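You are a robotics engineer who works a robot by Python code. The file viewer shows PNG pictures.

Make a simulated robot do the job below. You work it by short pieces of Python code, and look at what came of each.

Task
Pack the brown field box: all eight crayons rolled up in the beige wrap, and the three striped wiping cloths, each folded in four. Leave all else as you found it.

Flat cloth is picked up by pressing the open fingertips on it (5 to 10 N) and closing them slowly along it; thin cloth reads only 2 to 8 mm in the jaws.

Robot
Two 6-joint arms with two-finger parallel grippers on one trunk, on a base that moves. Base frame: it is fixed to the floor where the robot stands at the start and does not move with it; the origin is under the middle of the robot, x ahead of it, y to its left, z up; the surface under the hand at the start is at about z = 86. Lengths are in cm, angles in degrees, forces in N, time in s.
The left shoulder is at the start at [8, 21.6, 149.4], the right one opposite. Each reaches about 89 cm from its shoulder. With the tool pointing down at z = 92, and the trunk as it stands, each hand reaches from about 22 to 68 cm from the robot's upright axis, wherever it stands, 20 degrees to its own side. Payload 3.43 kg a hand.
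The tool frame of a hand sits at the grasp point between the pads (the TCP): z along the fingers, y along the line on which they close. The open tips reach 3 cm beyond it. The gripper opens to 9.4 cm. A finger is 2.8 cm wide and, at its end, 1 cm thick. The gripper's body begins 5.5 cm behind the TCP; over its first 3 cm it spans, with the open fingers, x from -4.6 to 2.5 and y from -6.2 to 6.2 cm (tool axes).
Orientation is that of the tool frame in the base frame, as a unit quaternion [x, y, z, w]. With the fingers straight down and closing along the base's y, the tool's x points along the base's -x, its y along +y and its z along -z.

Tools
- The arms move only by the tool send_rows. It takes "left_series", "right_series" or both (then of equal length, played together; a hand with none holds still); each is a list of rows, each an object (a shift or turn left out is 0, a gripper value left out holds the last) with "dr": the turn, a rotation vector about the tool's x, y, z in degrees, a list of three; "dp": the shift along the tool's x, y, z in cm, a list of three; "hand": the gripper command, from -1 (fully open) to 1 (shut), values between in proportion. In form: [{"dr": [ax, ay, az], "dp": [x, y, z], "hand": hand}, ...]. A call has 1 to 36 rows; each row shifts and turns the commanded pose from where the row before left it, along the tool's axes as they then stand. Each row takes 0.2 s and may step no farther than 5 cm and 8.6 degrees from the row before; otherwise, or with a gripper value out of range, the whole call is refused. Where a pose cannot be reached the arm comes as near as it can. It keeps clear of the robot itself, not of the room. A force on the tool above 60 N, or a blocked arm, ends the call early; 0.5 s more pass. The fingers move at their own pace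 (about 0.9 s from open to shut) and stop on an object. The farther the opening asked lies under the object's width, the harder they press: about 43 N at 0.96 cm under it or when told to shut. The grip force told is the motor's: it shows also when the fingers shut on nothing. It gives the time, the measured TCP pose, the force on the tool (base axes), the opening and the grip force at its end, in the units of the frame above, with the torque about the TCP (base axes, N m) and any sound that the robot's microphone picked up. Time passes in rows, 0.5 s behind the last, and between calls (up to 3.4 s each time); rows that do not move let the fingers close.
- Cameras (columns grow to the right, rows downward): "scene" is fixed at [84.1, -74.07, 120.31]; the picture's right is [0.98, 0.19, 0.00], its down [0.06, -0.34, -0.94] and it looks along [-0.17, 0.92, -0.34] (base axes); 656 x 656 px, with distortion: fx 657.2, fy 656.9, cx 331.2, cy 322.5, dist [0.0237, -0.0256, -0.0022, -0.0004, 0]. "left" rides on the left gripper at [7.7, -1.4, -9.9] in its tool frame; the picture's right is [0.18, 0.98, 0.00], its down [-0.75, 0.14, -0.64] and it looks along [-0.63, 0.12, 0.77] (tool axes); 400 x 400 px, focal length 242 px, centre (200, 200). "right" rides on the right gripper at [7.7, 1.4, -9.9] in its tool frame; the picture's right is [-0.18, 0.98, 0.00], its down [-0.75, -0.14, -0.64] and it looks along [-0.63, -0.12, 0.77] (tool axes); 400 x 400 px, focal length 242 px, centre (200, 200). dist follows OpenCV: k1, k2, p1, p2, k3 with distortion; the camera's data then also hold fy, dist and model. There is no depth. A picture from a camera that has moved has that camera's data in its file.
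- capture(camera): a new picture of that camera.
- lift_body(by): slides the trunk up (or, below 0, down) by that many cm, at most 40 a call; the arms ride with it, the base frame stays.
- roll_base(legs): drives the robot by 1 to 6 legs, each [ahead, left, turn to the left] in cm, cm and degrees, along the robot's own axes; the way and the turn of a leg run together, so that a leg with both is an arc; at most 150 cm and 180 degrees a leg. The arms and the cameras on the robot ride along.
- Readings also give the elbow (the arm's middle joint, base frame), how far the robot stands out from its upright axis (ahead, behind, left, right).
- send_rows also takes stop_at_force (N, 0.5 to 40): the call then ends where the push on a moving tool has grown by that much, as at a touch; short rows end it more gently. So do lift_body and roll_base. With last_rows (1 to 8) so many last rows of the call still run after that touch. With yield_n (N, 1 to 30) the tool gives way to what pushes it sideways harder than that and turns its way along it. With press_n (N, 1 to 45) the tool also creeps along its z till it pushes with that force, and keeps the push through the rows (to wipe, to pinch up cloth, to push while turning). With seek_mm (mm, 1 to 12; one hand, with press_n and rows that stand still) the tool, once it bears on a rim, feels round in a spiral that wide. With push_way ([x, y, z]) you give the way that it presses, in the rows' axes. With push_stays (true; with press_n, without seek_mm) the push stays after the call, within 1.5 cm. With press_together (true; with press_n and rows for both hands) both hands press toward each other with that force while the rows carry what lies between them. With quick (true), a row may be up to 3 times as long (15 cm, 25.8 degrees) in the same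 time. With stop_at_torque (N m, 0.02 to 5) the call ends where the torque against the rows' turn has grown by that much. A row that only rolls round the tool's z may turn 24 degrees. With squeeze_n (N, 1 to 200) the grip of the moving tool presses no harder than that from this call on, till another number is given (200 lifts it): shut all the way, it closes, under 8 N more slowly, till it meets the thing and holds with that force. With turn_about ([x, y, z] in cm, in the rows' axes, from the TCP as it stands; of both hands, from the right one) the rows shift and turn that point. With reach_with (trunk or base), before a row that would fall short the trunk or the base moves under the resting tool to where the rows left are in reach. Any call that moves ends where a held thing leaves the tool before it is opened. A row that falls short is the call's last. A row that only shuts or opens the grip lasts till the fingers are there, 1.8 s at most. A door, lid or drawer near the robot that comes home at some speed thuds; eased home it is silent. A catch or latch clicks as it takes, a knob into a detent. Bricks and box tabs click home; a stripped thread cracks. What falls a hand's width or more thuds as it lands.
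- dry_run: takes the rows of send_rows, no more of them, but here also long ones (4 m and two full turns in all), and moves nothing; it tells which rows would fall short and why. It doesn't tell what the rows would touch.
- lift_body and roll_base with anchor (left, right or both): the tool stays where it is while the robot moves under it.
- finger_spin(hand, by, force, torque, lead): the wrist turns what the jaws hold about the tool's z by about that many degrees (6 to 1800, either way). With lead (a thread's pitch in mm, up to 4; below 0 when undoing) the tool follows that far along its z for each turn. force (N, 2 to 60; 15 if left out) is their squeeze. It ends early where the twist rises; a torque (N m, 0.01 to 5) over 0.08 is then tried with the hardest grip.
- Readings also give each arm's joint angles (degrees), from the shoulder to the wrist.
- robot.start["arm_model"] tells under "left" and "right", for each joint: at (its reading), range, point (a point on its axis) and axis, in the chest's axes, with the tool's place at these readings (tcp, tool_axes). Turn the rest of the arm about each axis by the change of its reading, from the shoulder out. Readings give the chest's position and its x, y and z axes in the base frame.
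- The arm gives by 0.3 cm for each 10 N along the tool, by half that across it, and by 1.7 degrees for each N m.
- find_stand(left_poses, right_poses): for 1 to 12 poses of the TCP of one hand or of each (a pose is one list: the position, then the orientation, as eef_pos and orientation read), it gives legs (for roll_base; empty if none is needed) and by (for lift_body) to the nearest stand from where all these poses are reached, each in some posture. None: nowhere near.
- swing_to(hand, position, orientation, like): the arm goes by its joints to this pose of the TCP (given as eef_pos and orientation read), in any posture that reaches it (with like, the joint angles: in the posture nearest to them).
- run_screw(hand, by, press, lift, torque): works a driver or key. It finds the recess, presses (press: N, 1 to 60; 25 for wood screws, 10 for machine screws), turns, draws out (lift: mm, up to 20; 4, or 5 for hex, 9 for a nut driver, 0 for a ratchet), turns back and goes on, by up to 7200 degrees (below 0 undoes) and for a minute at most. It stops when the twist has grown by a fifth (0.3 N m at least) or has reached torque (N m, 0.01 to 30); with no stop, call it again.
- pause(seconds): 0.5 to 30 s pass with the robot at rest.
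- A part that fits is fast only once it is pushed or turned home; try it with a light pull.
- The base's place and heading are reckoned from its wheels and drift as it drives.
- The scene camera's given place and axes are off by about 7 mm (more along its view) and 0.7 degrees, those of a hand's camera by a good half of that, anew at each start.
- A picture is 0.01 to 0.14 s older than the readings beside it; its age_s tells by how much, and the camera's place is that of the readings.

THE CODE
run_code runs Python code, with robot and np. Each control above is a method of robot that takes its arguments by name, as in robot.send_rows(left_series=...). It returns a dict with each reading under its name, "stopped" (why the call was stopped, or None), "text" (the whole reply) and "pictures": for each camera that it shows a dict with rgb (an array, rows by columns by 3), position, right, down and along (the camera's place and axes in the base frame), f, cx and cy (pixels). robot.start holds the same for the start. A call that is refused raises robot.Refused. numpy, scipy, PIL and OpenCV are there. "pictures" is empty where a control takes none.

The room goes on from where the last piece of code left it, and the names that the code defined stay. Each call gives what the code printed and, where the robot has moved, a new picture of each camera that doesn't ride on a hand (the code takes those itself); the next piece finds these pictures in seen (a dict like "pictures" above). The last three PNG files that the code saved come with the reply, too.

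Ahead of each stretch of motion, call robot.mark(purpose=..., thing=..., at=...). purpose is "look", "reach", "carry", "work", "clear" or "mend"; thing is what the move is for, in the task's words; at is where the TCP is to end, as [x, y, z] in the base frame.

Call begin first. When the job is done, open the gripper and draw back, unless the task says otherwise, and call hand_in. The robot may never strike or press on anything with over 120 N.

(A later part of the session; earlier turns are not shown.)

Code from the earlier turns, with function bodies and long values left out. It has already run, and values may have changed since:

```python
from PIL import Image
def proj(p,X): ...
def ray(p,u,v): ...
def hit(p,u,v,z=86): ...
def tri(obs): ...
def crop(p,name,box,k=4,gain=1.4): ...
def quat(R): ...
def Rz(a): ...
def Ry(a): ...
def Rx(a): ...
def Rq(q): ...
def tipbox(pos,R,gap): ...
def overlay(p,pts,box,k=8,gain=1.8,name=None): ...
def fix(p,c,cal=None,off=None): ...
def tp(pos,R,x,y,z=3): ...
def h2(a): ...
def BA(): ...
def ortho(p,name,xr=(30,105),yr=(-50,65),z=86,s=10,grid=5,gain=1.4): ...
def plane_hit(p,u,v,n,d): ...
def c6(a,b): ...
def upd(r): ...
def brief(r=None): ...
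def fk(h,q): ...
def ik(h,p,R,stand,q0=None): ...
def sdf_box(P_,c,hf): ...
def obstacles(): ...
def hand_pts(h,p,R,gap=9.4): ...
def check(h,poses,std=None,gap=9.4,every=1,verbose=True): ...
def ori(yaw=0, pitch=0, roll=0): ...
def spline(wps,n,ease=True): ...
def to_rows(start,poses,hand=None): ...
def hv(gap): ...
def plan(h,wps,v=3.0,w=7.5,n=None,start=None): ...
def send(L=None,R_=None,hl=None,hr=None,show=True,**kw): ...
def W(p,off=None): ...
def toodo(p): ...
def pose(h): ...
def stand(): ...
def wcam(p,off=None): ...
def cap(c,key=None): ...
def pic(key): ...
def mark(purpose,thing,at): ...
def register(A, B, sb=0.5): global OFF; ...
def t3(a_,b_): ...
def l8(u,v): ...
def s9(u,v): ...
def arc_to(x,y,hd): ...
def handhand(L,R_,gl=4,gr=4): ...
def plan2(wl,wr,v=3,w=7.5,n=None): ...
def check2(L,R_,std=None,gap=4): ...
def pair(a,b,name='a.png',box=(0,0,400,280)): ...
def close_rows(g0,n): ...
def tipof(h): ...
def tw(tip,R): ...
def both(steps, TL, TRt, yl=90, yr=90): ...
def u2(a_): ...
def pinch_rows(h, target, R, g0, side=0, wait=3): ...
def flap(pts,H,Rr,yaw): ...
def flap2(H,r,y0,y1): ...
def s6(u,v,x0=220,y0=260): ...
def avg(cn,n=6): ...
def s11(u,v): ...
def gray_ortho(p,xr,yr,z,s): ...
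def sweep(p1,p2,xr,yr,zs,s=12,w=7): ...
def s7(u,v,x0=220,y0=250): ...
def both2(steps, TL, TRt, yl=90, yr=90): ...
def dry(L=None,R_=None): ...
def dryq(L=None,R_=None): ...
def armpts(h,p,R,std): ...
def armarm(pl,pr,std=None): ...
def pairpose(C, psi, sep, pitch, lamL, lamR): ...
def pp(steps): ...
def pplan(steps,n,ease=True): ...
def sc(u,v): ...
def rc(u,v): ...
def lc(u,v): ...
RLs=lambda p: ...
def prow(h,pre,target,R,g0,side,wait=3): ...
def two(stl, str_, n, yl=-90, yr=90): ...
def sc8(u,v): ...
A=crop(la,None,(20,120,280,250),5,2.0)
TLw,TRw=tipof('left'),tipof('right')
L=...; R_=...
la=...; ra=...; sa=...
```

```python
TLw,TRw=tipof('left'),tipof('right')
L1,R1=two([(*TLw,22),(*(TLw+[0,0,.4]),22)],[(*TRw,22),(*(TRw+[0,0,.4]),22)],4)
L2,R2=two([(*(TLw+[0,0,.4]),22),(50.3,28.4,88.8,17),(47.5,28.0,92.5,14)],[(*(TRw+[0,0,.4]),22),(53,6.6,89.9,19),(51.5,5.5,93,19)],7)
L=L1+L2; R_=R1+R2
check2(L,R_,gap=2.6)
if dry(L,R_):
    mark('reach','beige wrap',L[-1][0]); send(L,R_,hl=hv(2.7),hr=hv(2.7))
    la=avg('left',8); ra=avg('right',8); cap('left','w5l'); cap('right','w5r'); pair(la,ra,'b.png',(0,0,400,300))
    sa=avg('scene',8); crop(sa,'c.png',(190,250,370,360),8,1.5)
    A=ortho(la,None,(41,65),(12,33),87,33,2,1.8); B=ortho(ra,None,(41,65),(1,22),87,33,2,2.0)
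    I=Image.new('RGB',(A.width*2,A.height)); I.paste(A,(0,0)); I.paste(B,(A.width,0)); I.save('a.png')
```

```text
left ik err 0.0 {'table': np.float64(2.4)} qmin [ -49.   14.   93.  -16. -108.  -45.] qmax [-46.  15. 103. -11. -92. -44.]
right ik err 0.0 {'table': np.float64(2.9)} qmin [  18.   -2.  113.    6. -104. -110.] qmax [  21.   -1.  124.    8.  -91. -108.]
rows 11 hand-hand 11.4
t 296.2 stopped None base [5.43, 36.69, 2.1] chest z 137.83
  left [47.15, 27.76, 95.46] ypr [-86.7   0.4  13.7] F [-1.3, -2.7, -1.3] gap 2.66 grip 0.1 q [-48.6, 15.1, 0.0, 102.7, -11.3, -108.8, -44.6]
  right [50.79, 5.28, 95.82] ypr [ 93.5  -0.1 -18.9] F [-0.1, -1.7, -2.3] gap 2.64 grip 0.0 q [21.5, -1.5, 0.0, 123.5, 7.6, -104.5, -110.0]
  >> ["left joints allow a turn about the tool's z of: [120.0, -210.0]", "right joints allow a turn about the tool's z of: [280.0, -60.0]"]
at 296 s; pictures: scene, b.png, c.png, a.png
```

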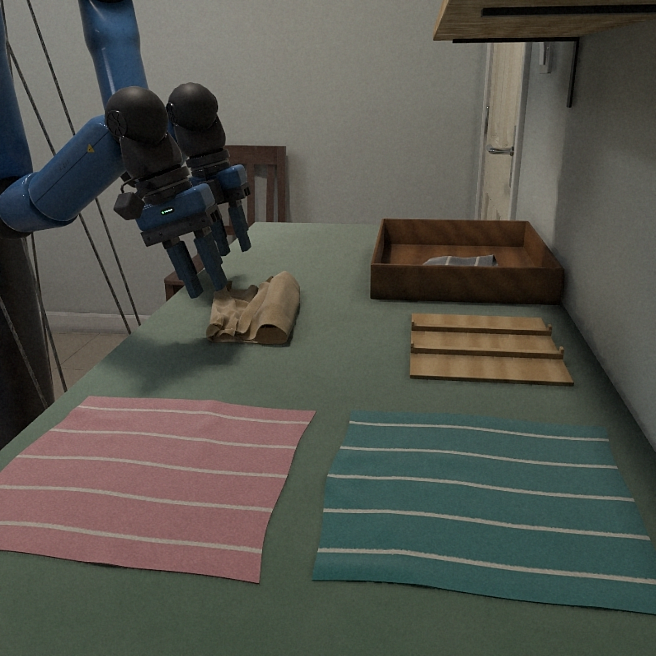

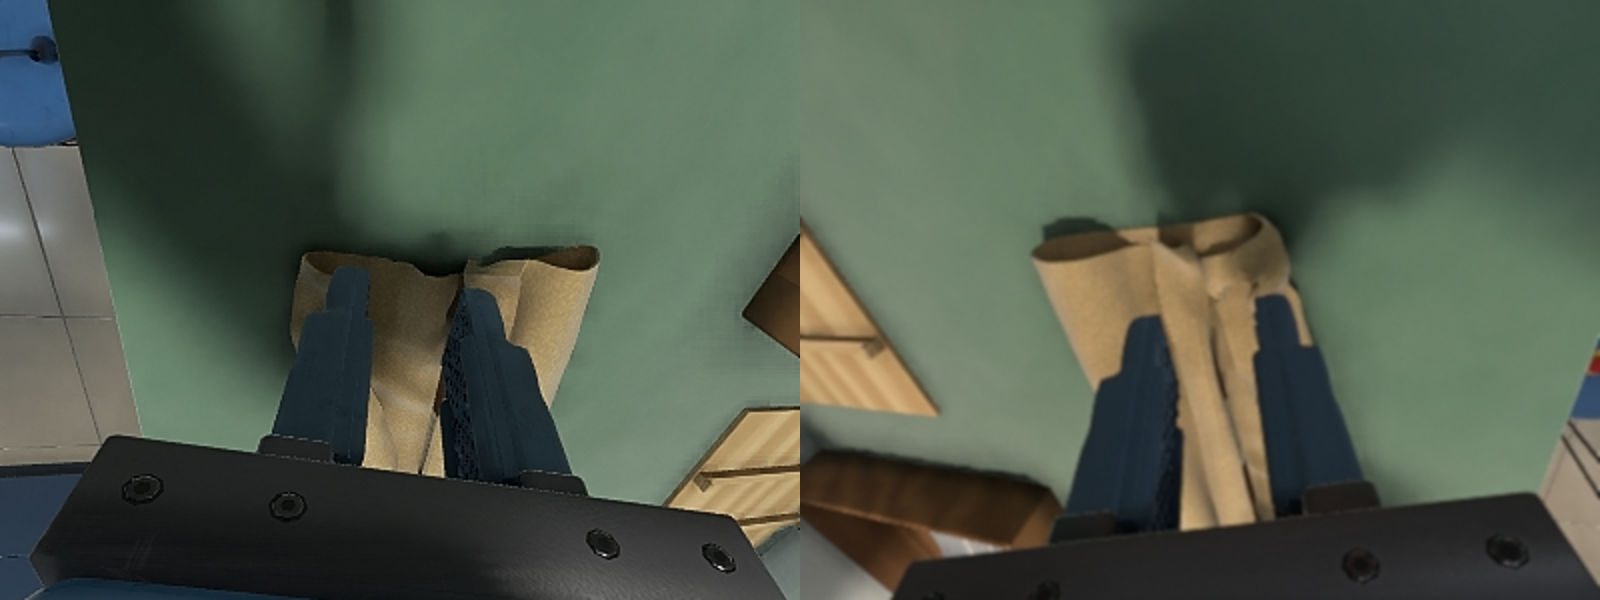

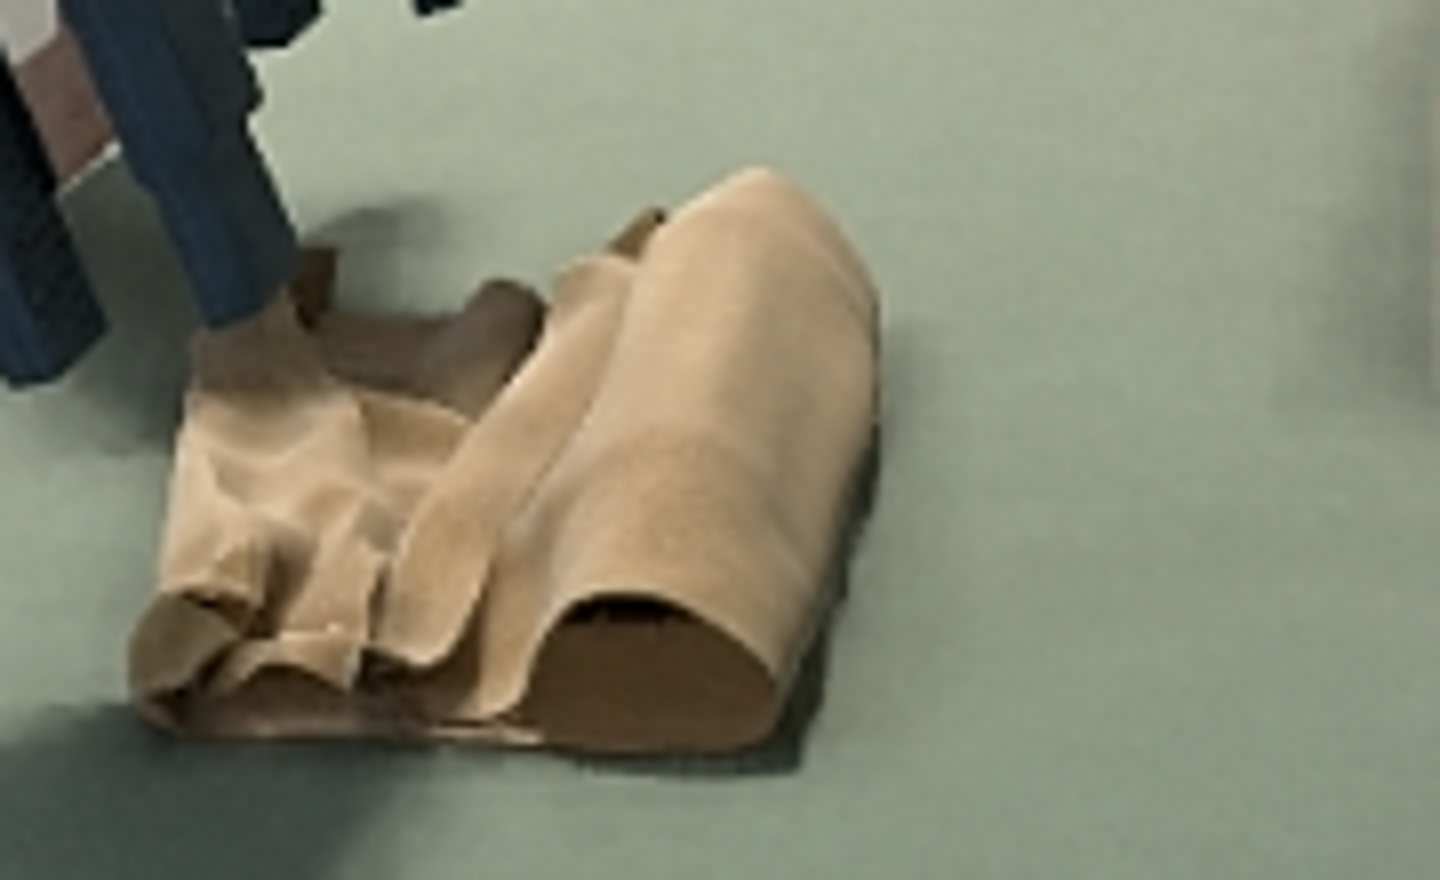

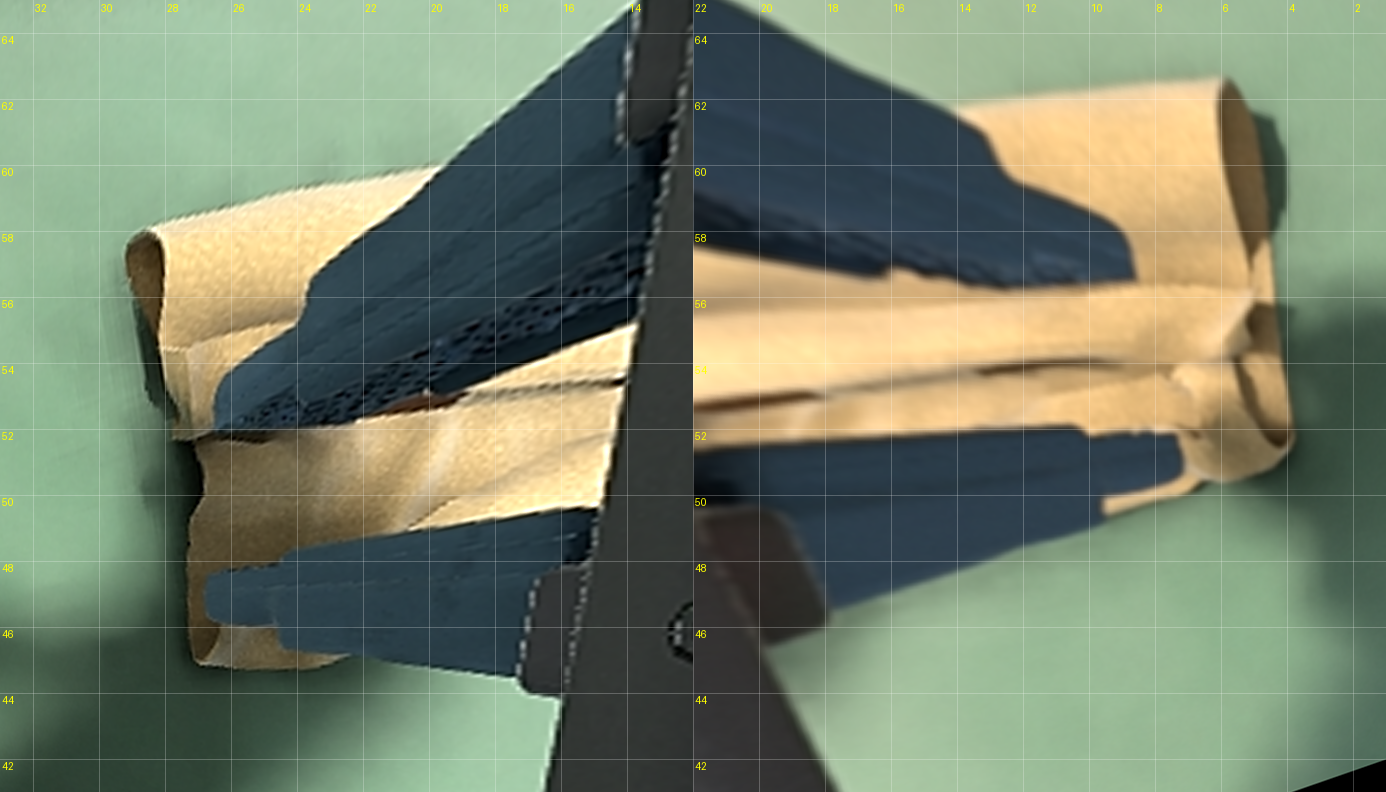

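```python
ra=avg('right',14); la=avg('left',10); sa=avg('scene',16)
A=crop(ra,None,(170,95,270,175),8,2.0); B=crop(pic('w3r'),None,(305,75,400,155),8,1.7)
I=Image.new('RGB',(A.width+B.width,A.height)); I.paste(A,(0,0)); I.paste(B,(A.width,0)); I.save('b.png')
crop(sa,'c.png',(200,305,270,350),20,1.7)
A=crop(pic('w4l'),None,(0,100,130,240),6,1.7); B=crop(pic('g2r'),None,(290,60,400,200),6,1.6)
I=Image.new('RGB',(A.width+B.width,A.height)); I.paste(A,(0,0)); I.paste(B,(A.width,0)); I.save('a.png')
```

```text
at 296 s; pictures: b.png, c.png, a.png
```

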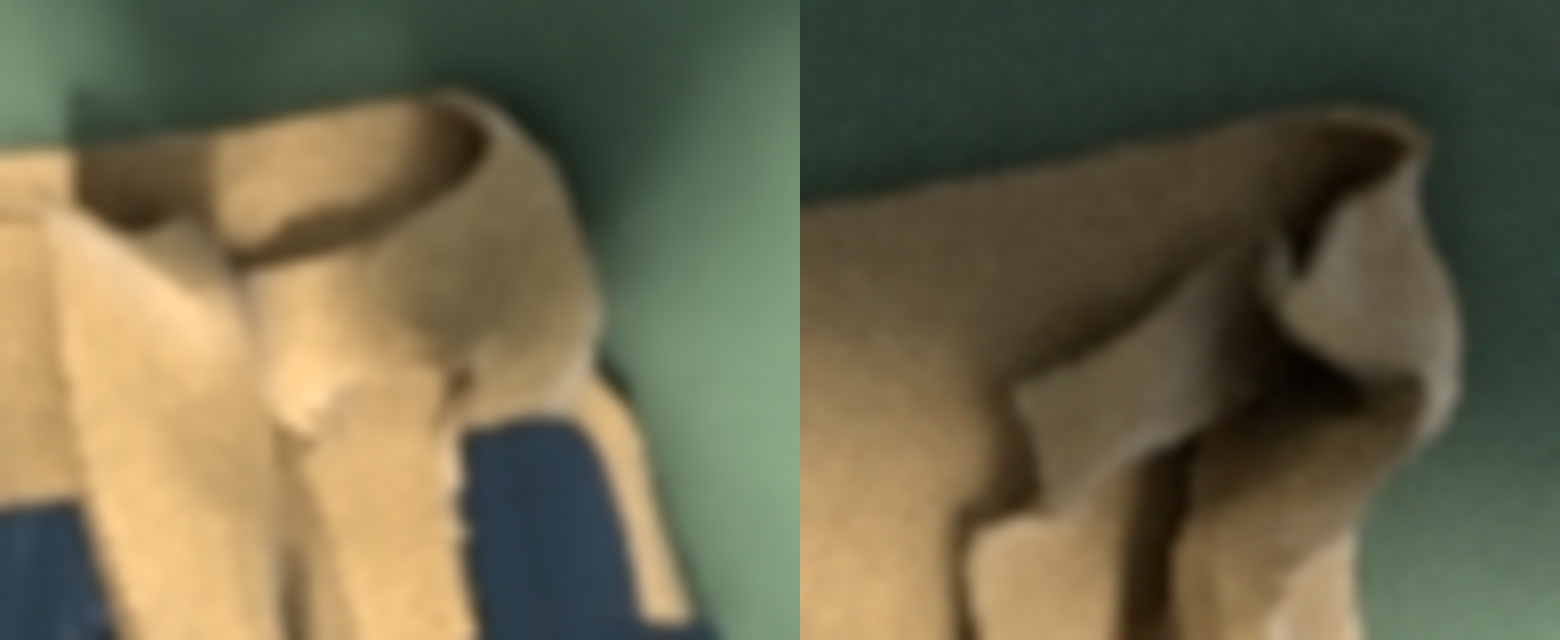

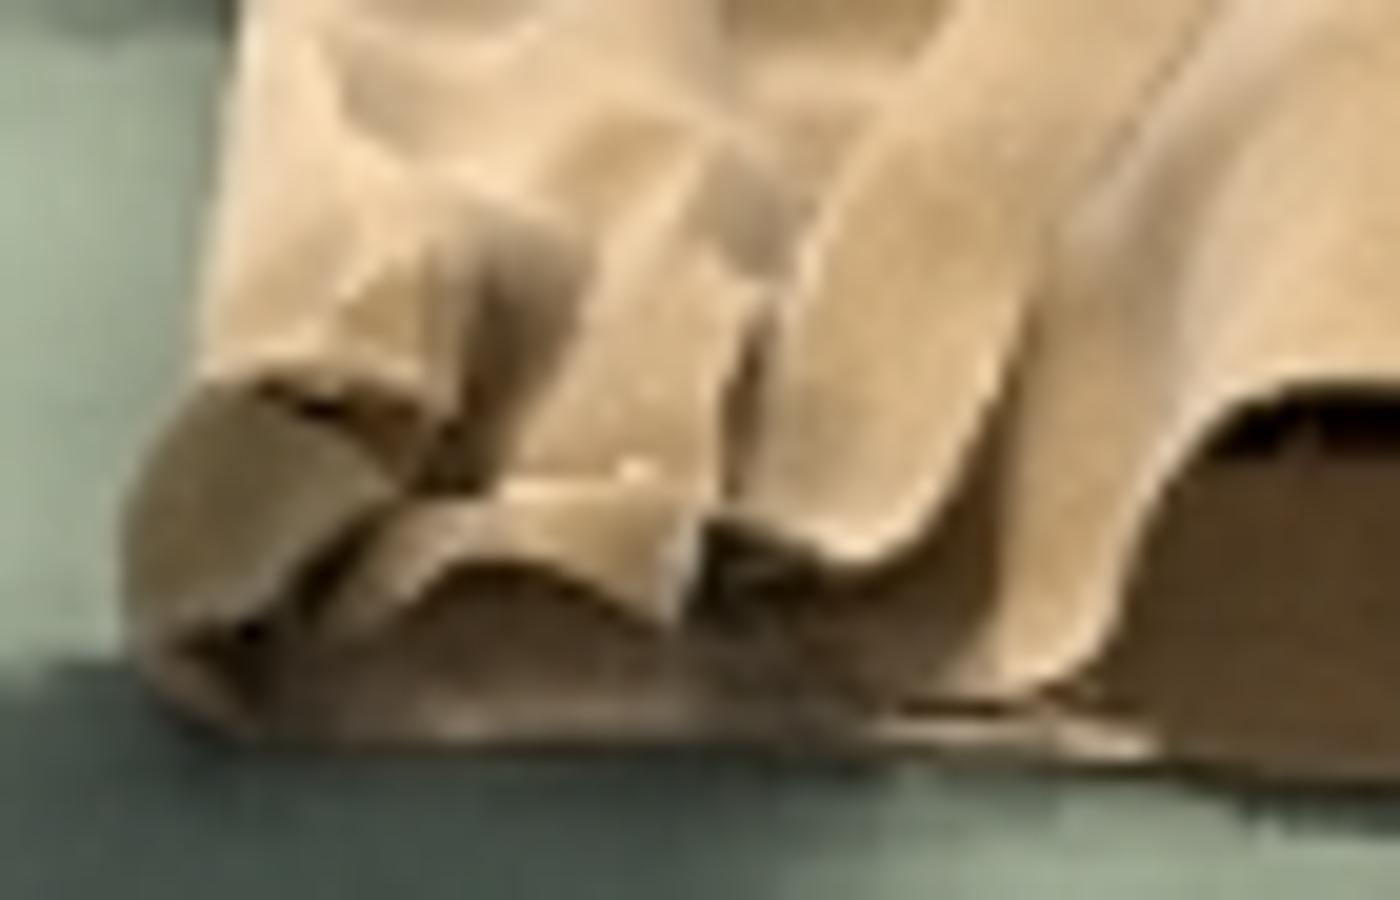

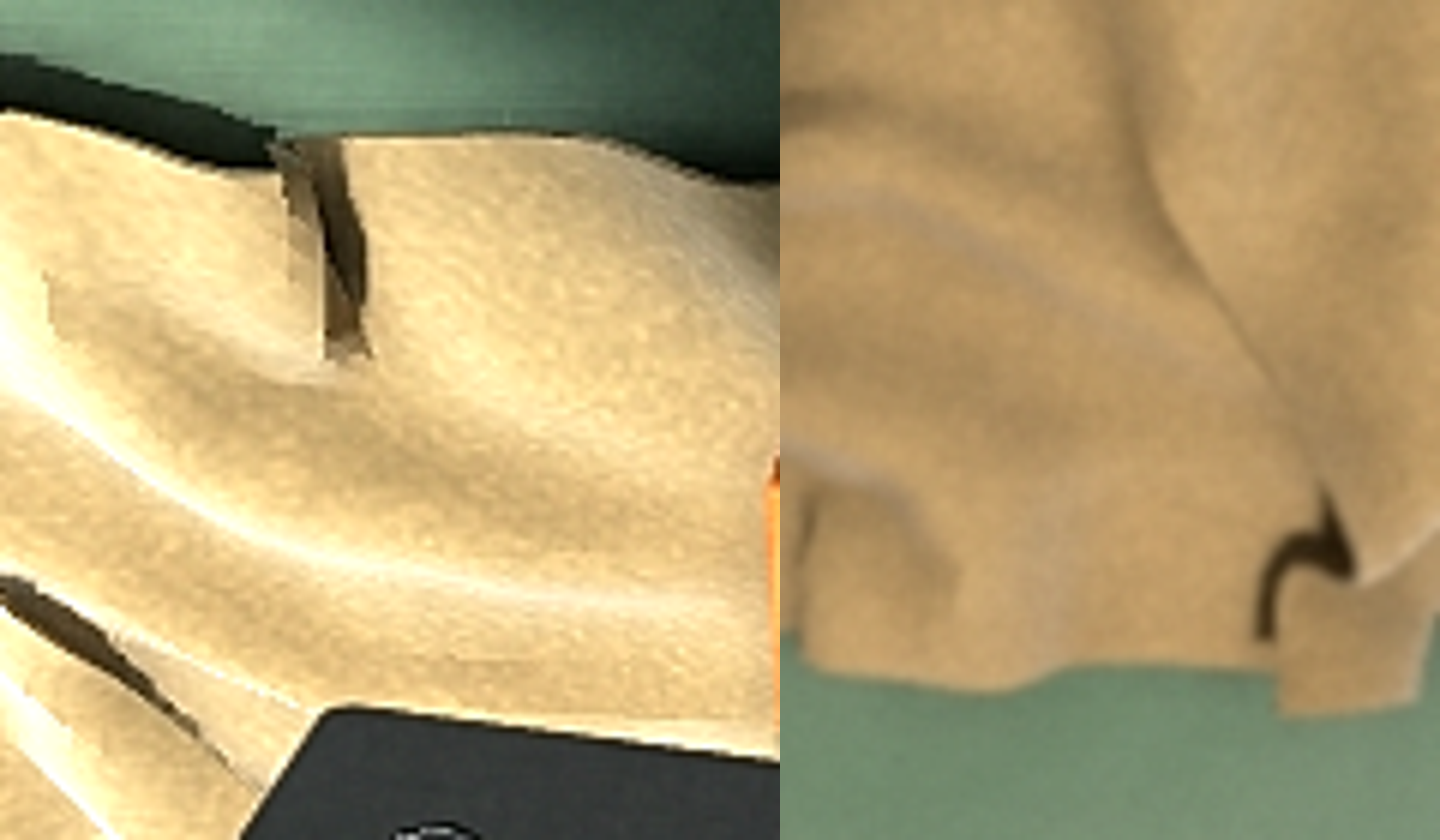

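```python
RLw=ori(-88,1); RRw=ori(93,2)
TLw=np.array([46.7,26.15,86.3]); TRw=np.array([53.1,6.5,86.4])
wl=[tw(TLw+[0,.3,4.2],ori(-88,5)),tw(TLw+[0,0,2.6],ori(-88,2))]
wr=[tw(TRw+[-.2,-.1,4.2],ori(92,8)),tw(TRw+[0,0,2.6],ori(93,3.5))]
L,R_=plan2(wl,wr,v=1.5,w=4)
check2(L,R_,gap=2)
if dry(L,R_):
    mark('reach','beige wrap',L[-1][0]); send(L,R_,hl=hv(1.85),hr=hv(1.85))
    la=avg('left',6); ra=avg('right',6); cap('left','w6l'); cap('right','w6r')
    A=overlay(la,tipbox(*tw(TLw,RLw),1.85),(130,90,280,210),5,1.8); B=overlay(ra,tipbox(*tw(TRw,RRw),1.85),(130,100,280,220),5,2.2)
    I=Image.new('RGB',(A.width*2,A.height)); I.paste(A,(0,0)); I.paste(B,(A.width,0)); I.save('b.png')
    sa=avg('scene',8); crop(sa,'c.png',(190,260,320,360),9,1.5)
```

```text
left ik err 0.0 {} qmin [ -48.   16.   91.  -10. -110.  -44.] qmax [ -46.   19.  101.   -2. -109.  -41.]
right ik err 0.0 {} qmin [  16.   -0.  108.    1. -112. -110.] qmax [  20.    7.  122.    7. -106. -109.]
rows 6 hand-hand 10.2
t 297.9 stopped None base [5.43, 36.69, 2.1] chest z 137.83
  left [46.95, 26.06, 91.95] ypr [-84.9  -0.1   2.1] F [-1.3, -0.5, -0.4] gap 1.78 grip 0.2 q [-46.3, 19.3, 0.0, 91.1, -1.7, -108.9, -41.0]
  right [53.2, 6.34, 91.97] ypr [96.   0.4 -3.5] F [0.0, -1.1, 1.2] gap 1.85 grip 0.0 q [15.5, 7.4, 0.0, 107.6, 0.8, -111.6, -109.3]
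  >> ["left joints allow a turn about the tool's z of: [130.0, -210.0]", "right joints allow a turn about the tool's z of: [280.0, -60.0]"]
at 298 s; pictures: scene, b.png, c.png
```

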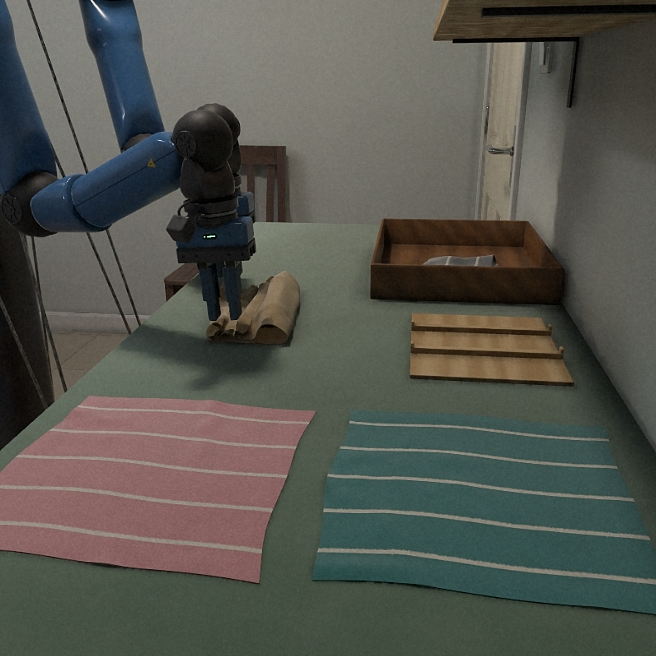

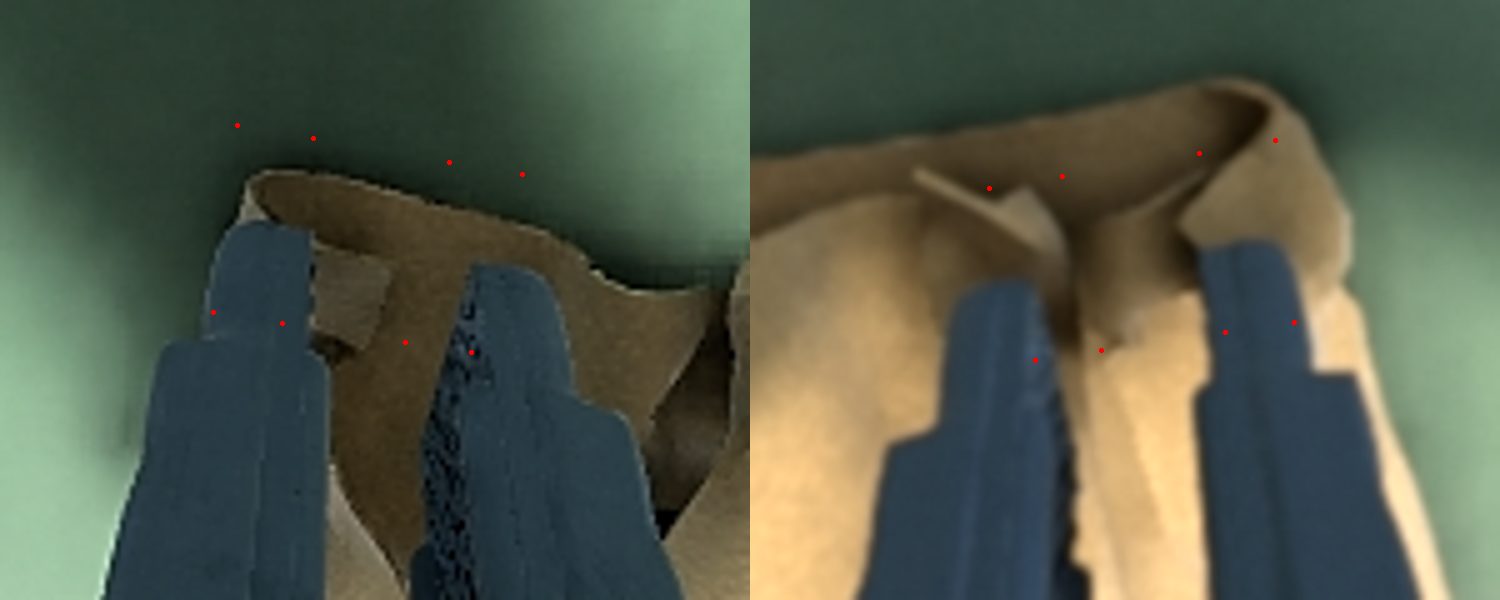

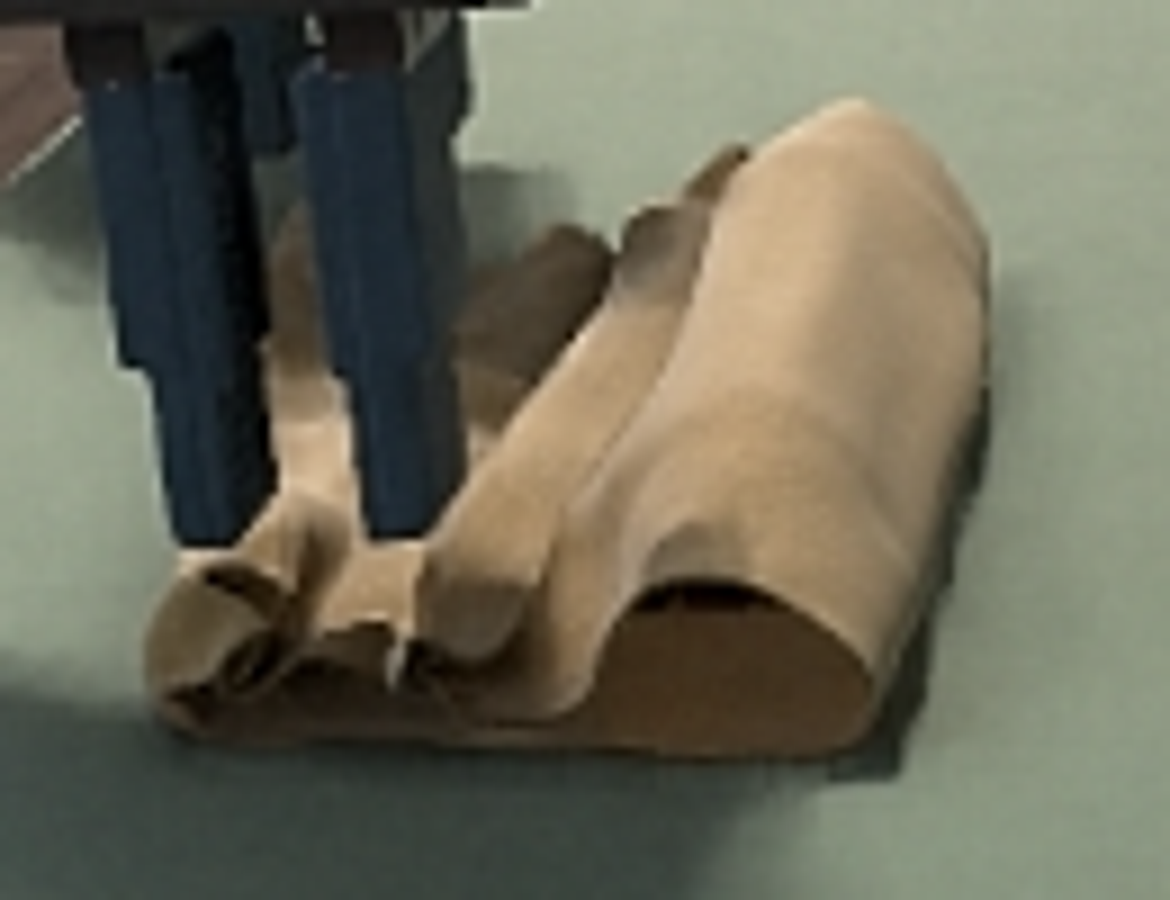

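```python
TLw=np.array([46.65,25.9,86.3]); TRw=np.array([52.95,6.7,86.5])
L=plan('left',[tw(TLw+[0,0,.4],RLw)],n=4); R_=plan('right',[tw(TRw+[0,0,.4],RRw)],n=4)
mark('reach','beige wrap',tw(TLw,RLw)[0]); send(L,R_,show=False)
rl=prow('left',[],tw(TLw,RLw)[0],RLw,1.82,1); rr=prow('right',[],tw(TRw,RRw)[0],RRw,1.82,-1)
r=upd(robot.send_rows(left_series=rl,right_series=rr,press_n=7)); brief(r)
la=avg('left',6); ra=avg('right',6); pair(la,ra,'b.png',(50,50,350,280))
sa=avg('scene',8); crop(sa,'c.png',(190,260,320,360),9,1.5)
```

```text
t 301.2 stopped None base [5.43, 36.68, 2.1] chest z 137.83
  left [47.68, 25.75, 89.22] ypr [-84.9  -0.4   0.7] F [-4.6, -2.6, 7.3] gap 0.19 grip 20.5 q [-45.2, 20.2, 0.0, 84.6, -0.2, -104.1, -41.6]
  right [53.72, 6.68, 89.37] ypr [96.4 -0.1 -2. ] F [-1.5, -1.1, 5.2] gap 0.22 grip 23.7 q [14.8, 8.0, 0.0, 101.9, 0.8, -108.1, -109.1]
  >> ["left joints allow a turn about the tool's z of: [130.0, -210.0]", "right joints allow a turn about the tool's z of: [280.0, -60.0]"]
at 301 s; pictures: scene, b.png, c.png
```

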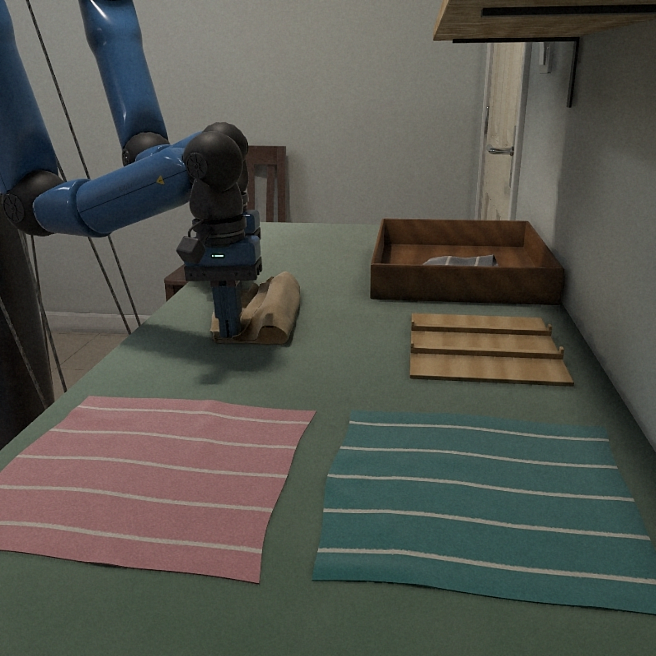

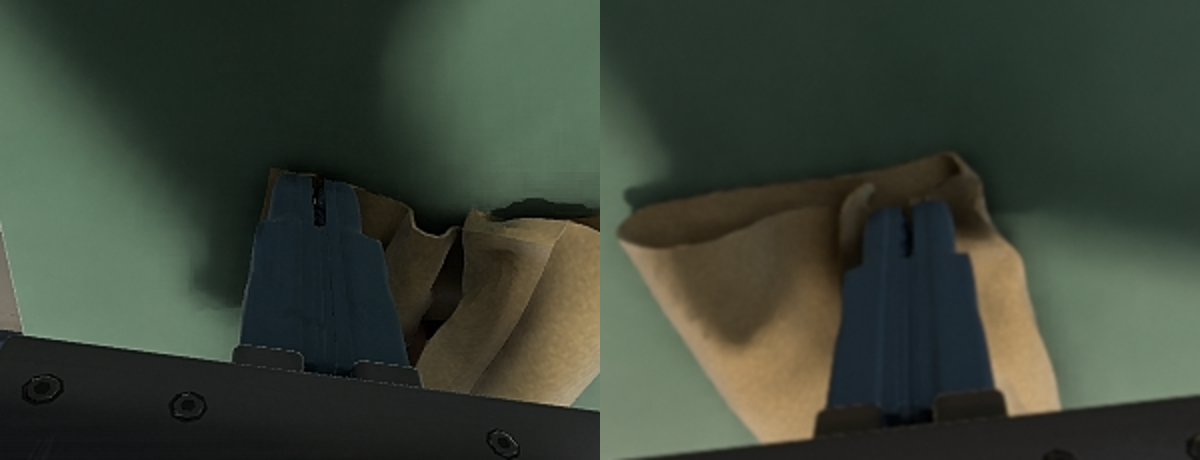

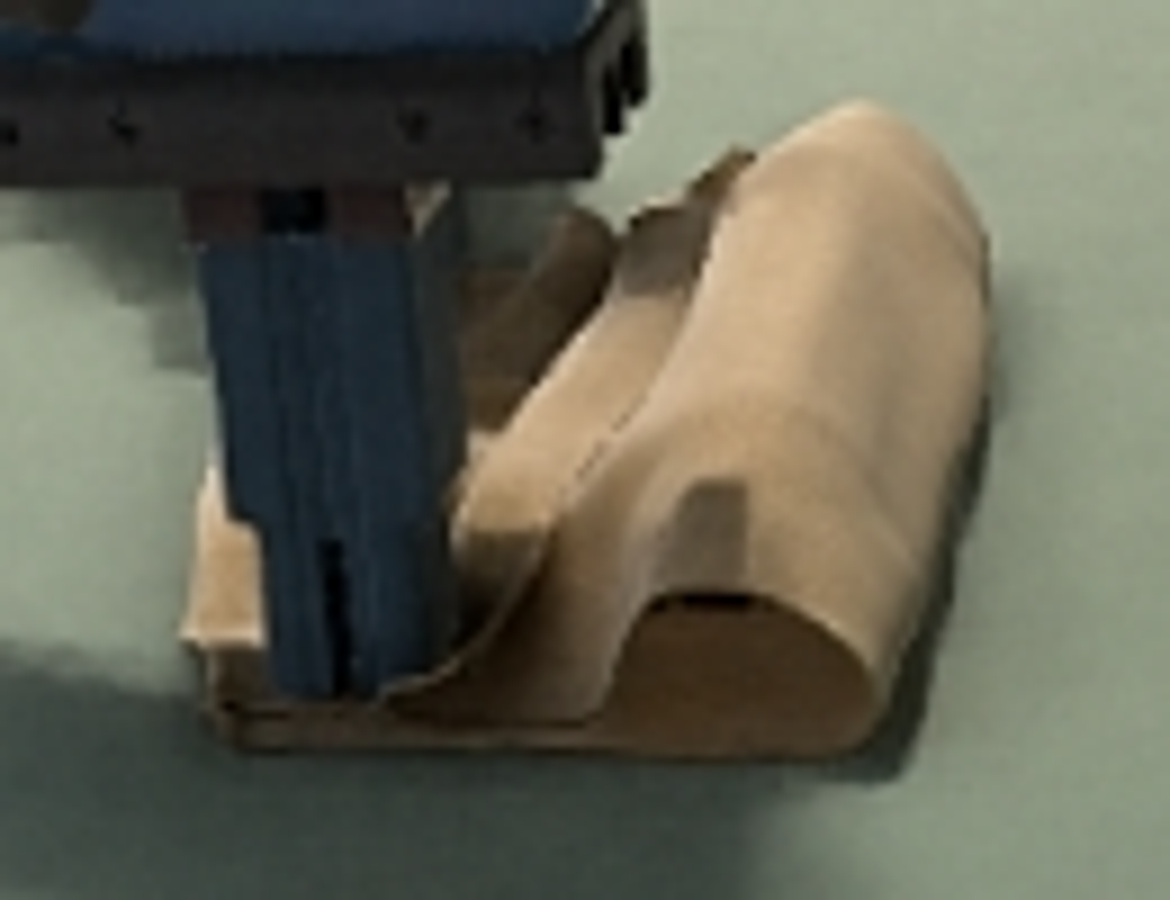

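```python
TLw,TRw=tipof('left'),tipof('right'); print(TLw,TRw)
L,R_=two([(*TLw,.7,-88),(46.6,26.3,88.3,5,-86),(46.0,27.6,91.5,12,-83)],[(*TRw,2,93),(52.2,6.7,88.5,8,94),(49.3,6.5,92,18,96)],9)
check2(L,R_,gap=.3)
if dry(L,R_):
    mark('work','beige wrap',L[-1][0]); send(L,R_)
    la=avg('left',6); ra=avg('right',6); pair(la,ra,'b.png',(0,0,400,300))
    sa=avg('scene',8); crop(sa,'c.png',(170,240,330,360),8,1.5)
```

```text
[47.343755   25.86826088 86.2203179 ] [53.56072859  6.87230725 86.3719041 ]
left ik err 0.0 {'table': np.float64(2.1)} qmin [ -49.   14.   86.  -10. -109.  -41.] qmax [ -46.   20.  102.   -1. -105.  -36.]
right ik err 0.0 {'table': np.float64(2.3)} qmin [  15.   -5.  104.    1. -108. -116.] qmax [  21.    7.  126.    7. -104. -109.]
rows 9 hand-hand 9.6
t 303.3 stopped None base [5.43, 36.69, 2.1] chest z 137.83
  left [45.88, 27.42, 94.11] ypr [-79.7  -1.1  12.1] F [-2.1, -1.7, -1.3] gap 0.17 grip 19.9 q [-49.6, 14.1, 0.0, 101.8, -10.2, -108.3, -35.7]
  right [48.73, 6.31, 94.67] ypr [ 99.1   1.8 -17.9] F [0.0, -0.7, 0.2] gap 0.22 grip 23.0 q [20.6, -5.3, 0.0, 125.5, 6.9, -103.4, -115.5]
  >> ["left joints allow a turn about the tool's z of: [130.0, -200.0]", "right joints allow a turn about the tool's z of: [280.0, -50.0]"]
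at 303 s; pictures: scene, b.png, c.png
```

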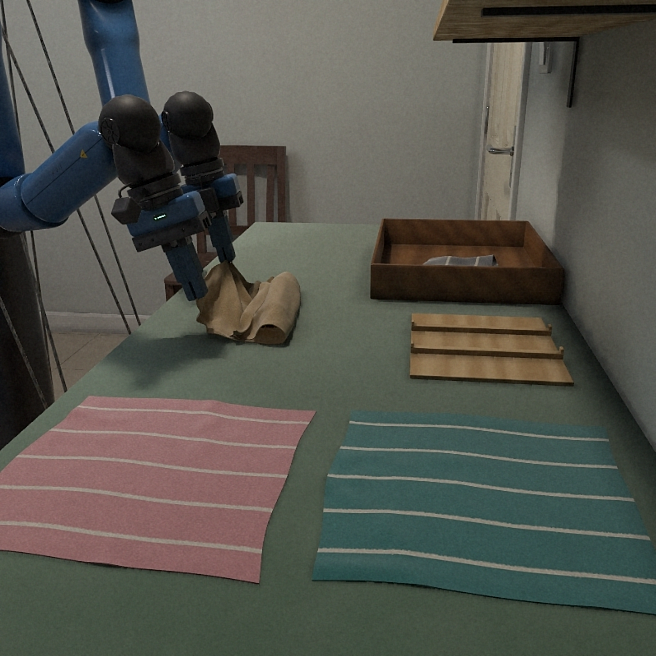

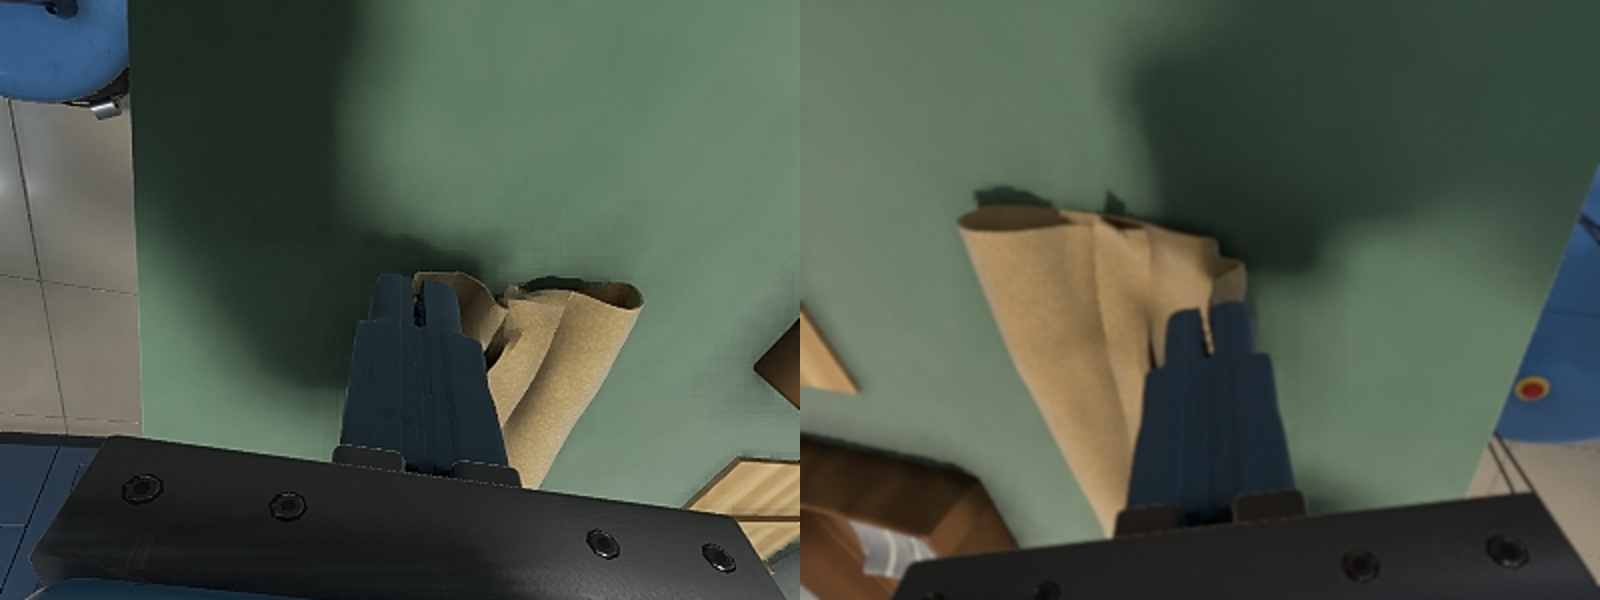

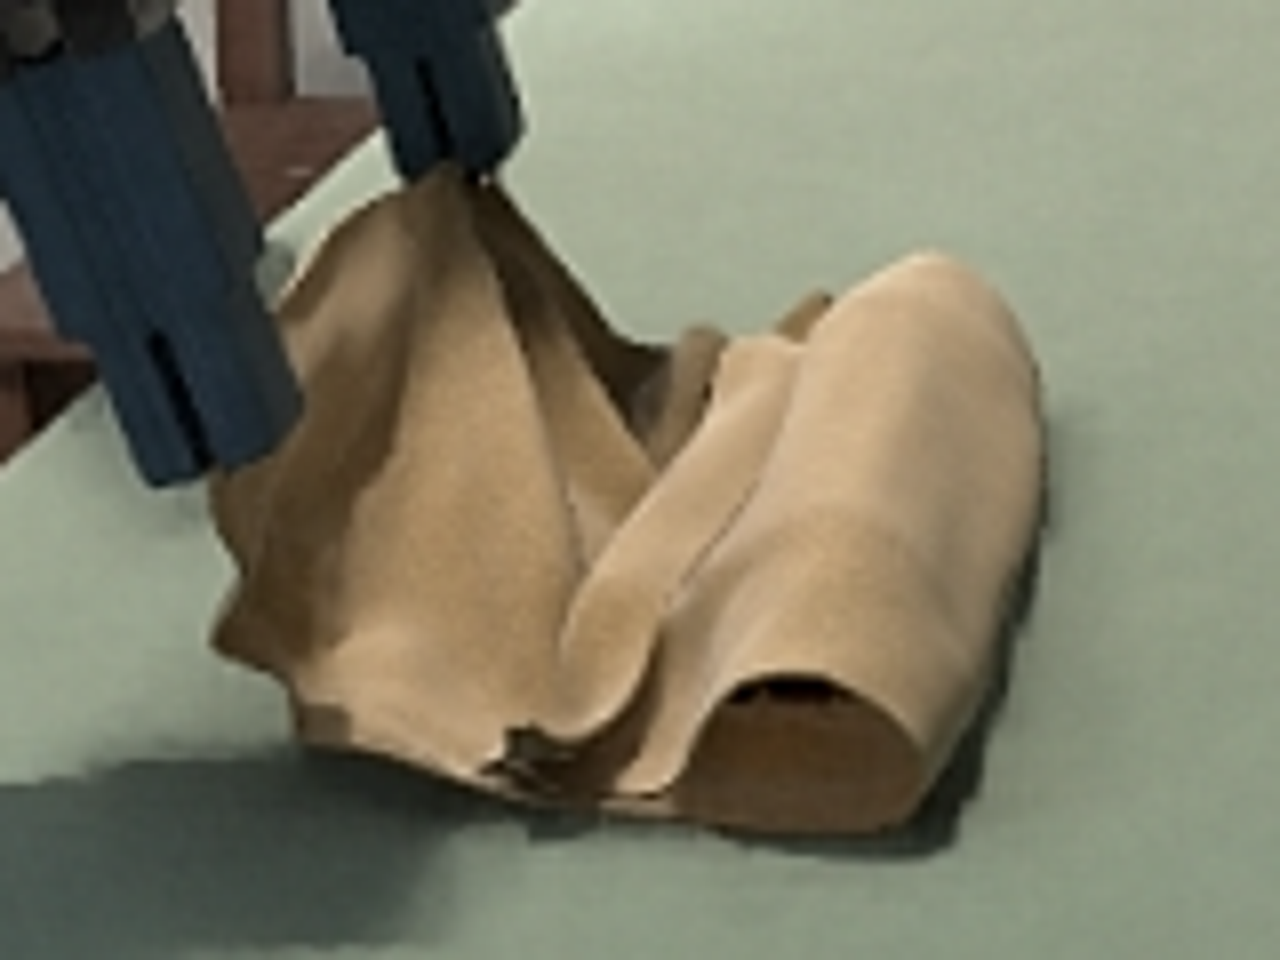

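```python
TLw,TRw=tipof('left'),tipof('right')
L,R_=two([(*TLw,12,-83),(49.5,28.2,94.6,16,-83),(54.8,28.6,97.0,17,-83)],[(*TRw,18,96),(52,6.4,96.2,23,96),(57.3,6.7,98.7,21,96)],12)
check2(L,R_,gap=.3)
if dry(L,R_):
    mark('work','beige wrap',L[-1][0]); send(L,R_)
    la=avg('left',6); ra=avg('right',6); pair(la,ra,'b.png',(0,0,400,300))
    sa=avg('scene',8); crop(sa,'c.png',(190,220,350,360),7,1.5)
```

```text
left ik err 0.0 {} qmin [ -49.   14.   98.  -13. -109.  -44.] qmax [ -43.   23.  104.  -10. -108.  -36.]
right ik err 0.0 {} qmin [  17.   -5.  121.    7. -111. -116.] qmax [  21.   10.  129.    9. -103. -111.]
rows 12 hand-hand 11.0
t 306.1 stopped None base [5.43, 36.69, 2.1] chest z 137.83
  left [54.37, 28.3, 99.91] ypr [-80.   -2.5  16.9] F [-0.7, -6.7, 0.1] gap 0.17 grip 20.4 q [-42.6, 23.3, 0.0, 98.4, -12.1, -108.6, -44.1]
  right [56.54, 6.54, 101.43] ypr [ 98.9   2.  -20.9] F [1.8, 3.8, -1.2] gap 0.22 grip 22.7 q [17.0, 9.4, 0.0, 121.3, 7.1, -110.6, -110.7]
  >> ["left joints allow a turn about the tool's z of: [120.0, -210.0]", "right joints allow a turn about the tool's z of: [280.0, -60.0]"]
at 308 s; pictures: scene, b.png, c.png
```

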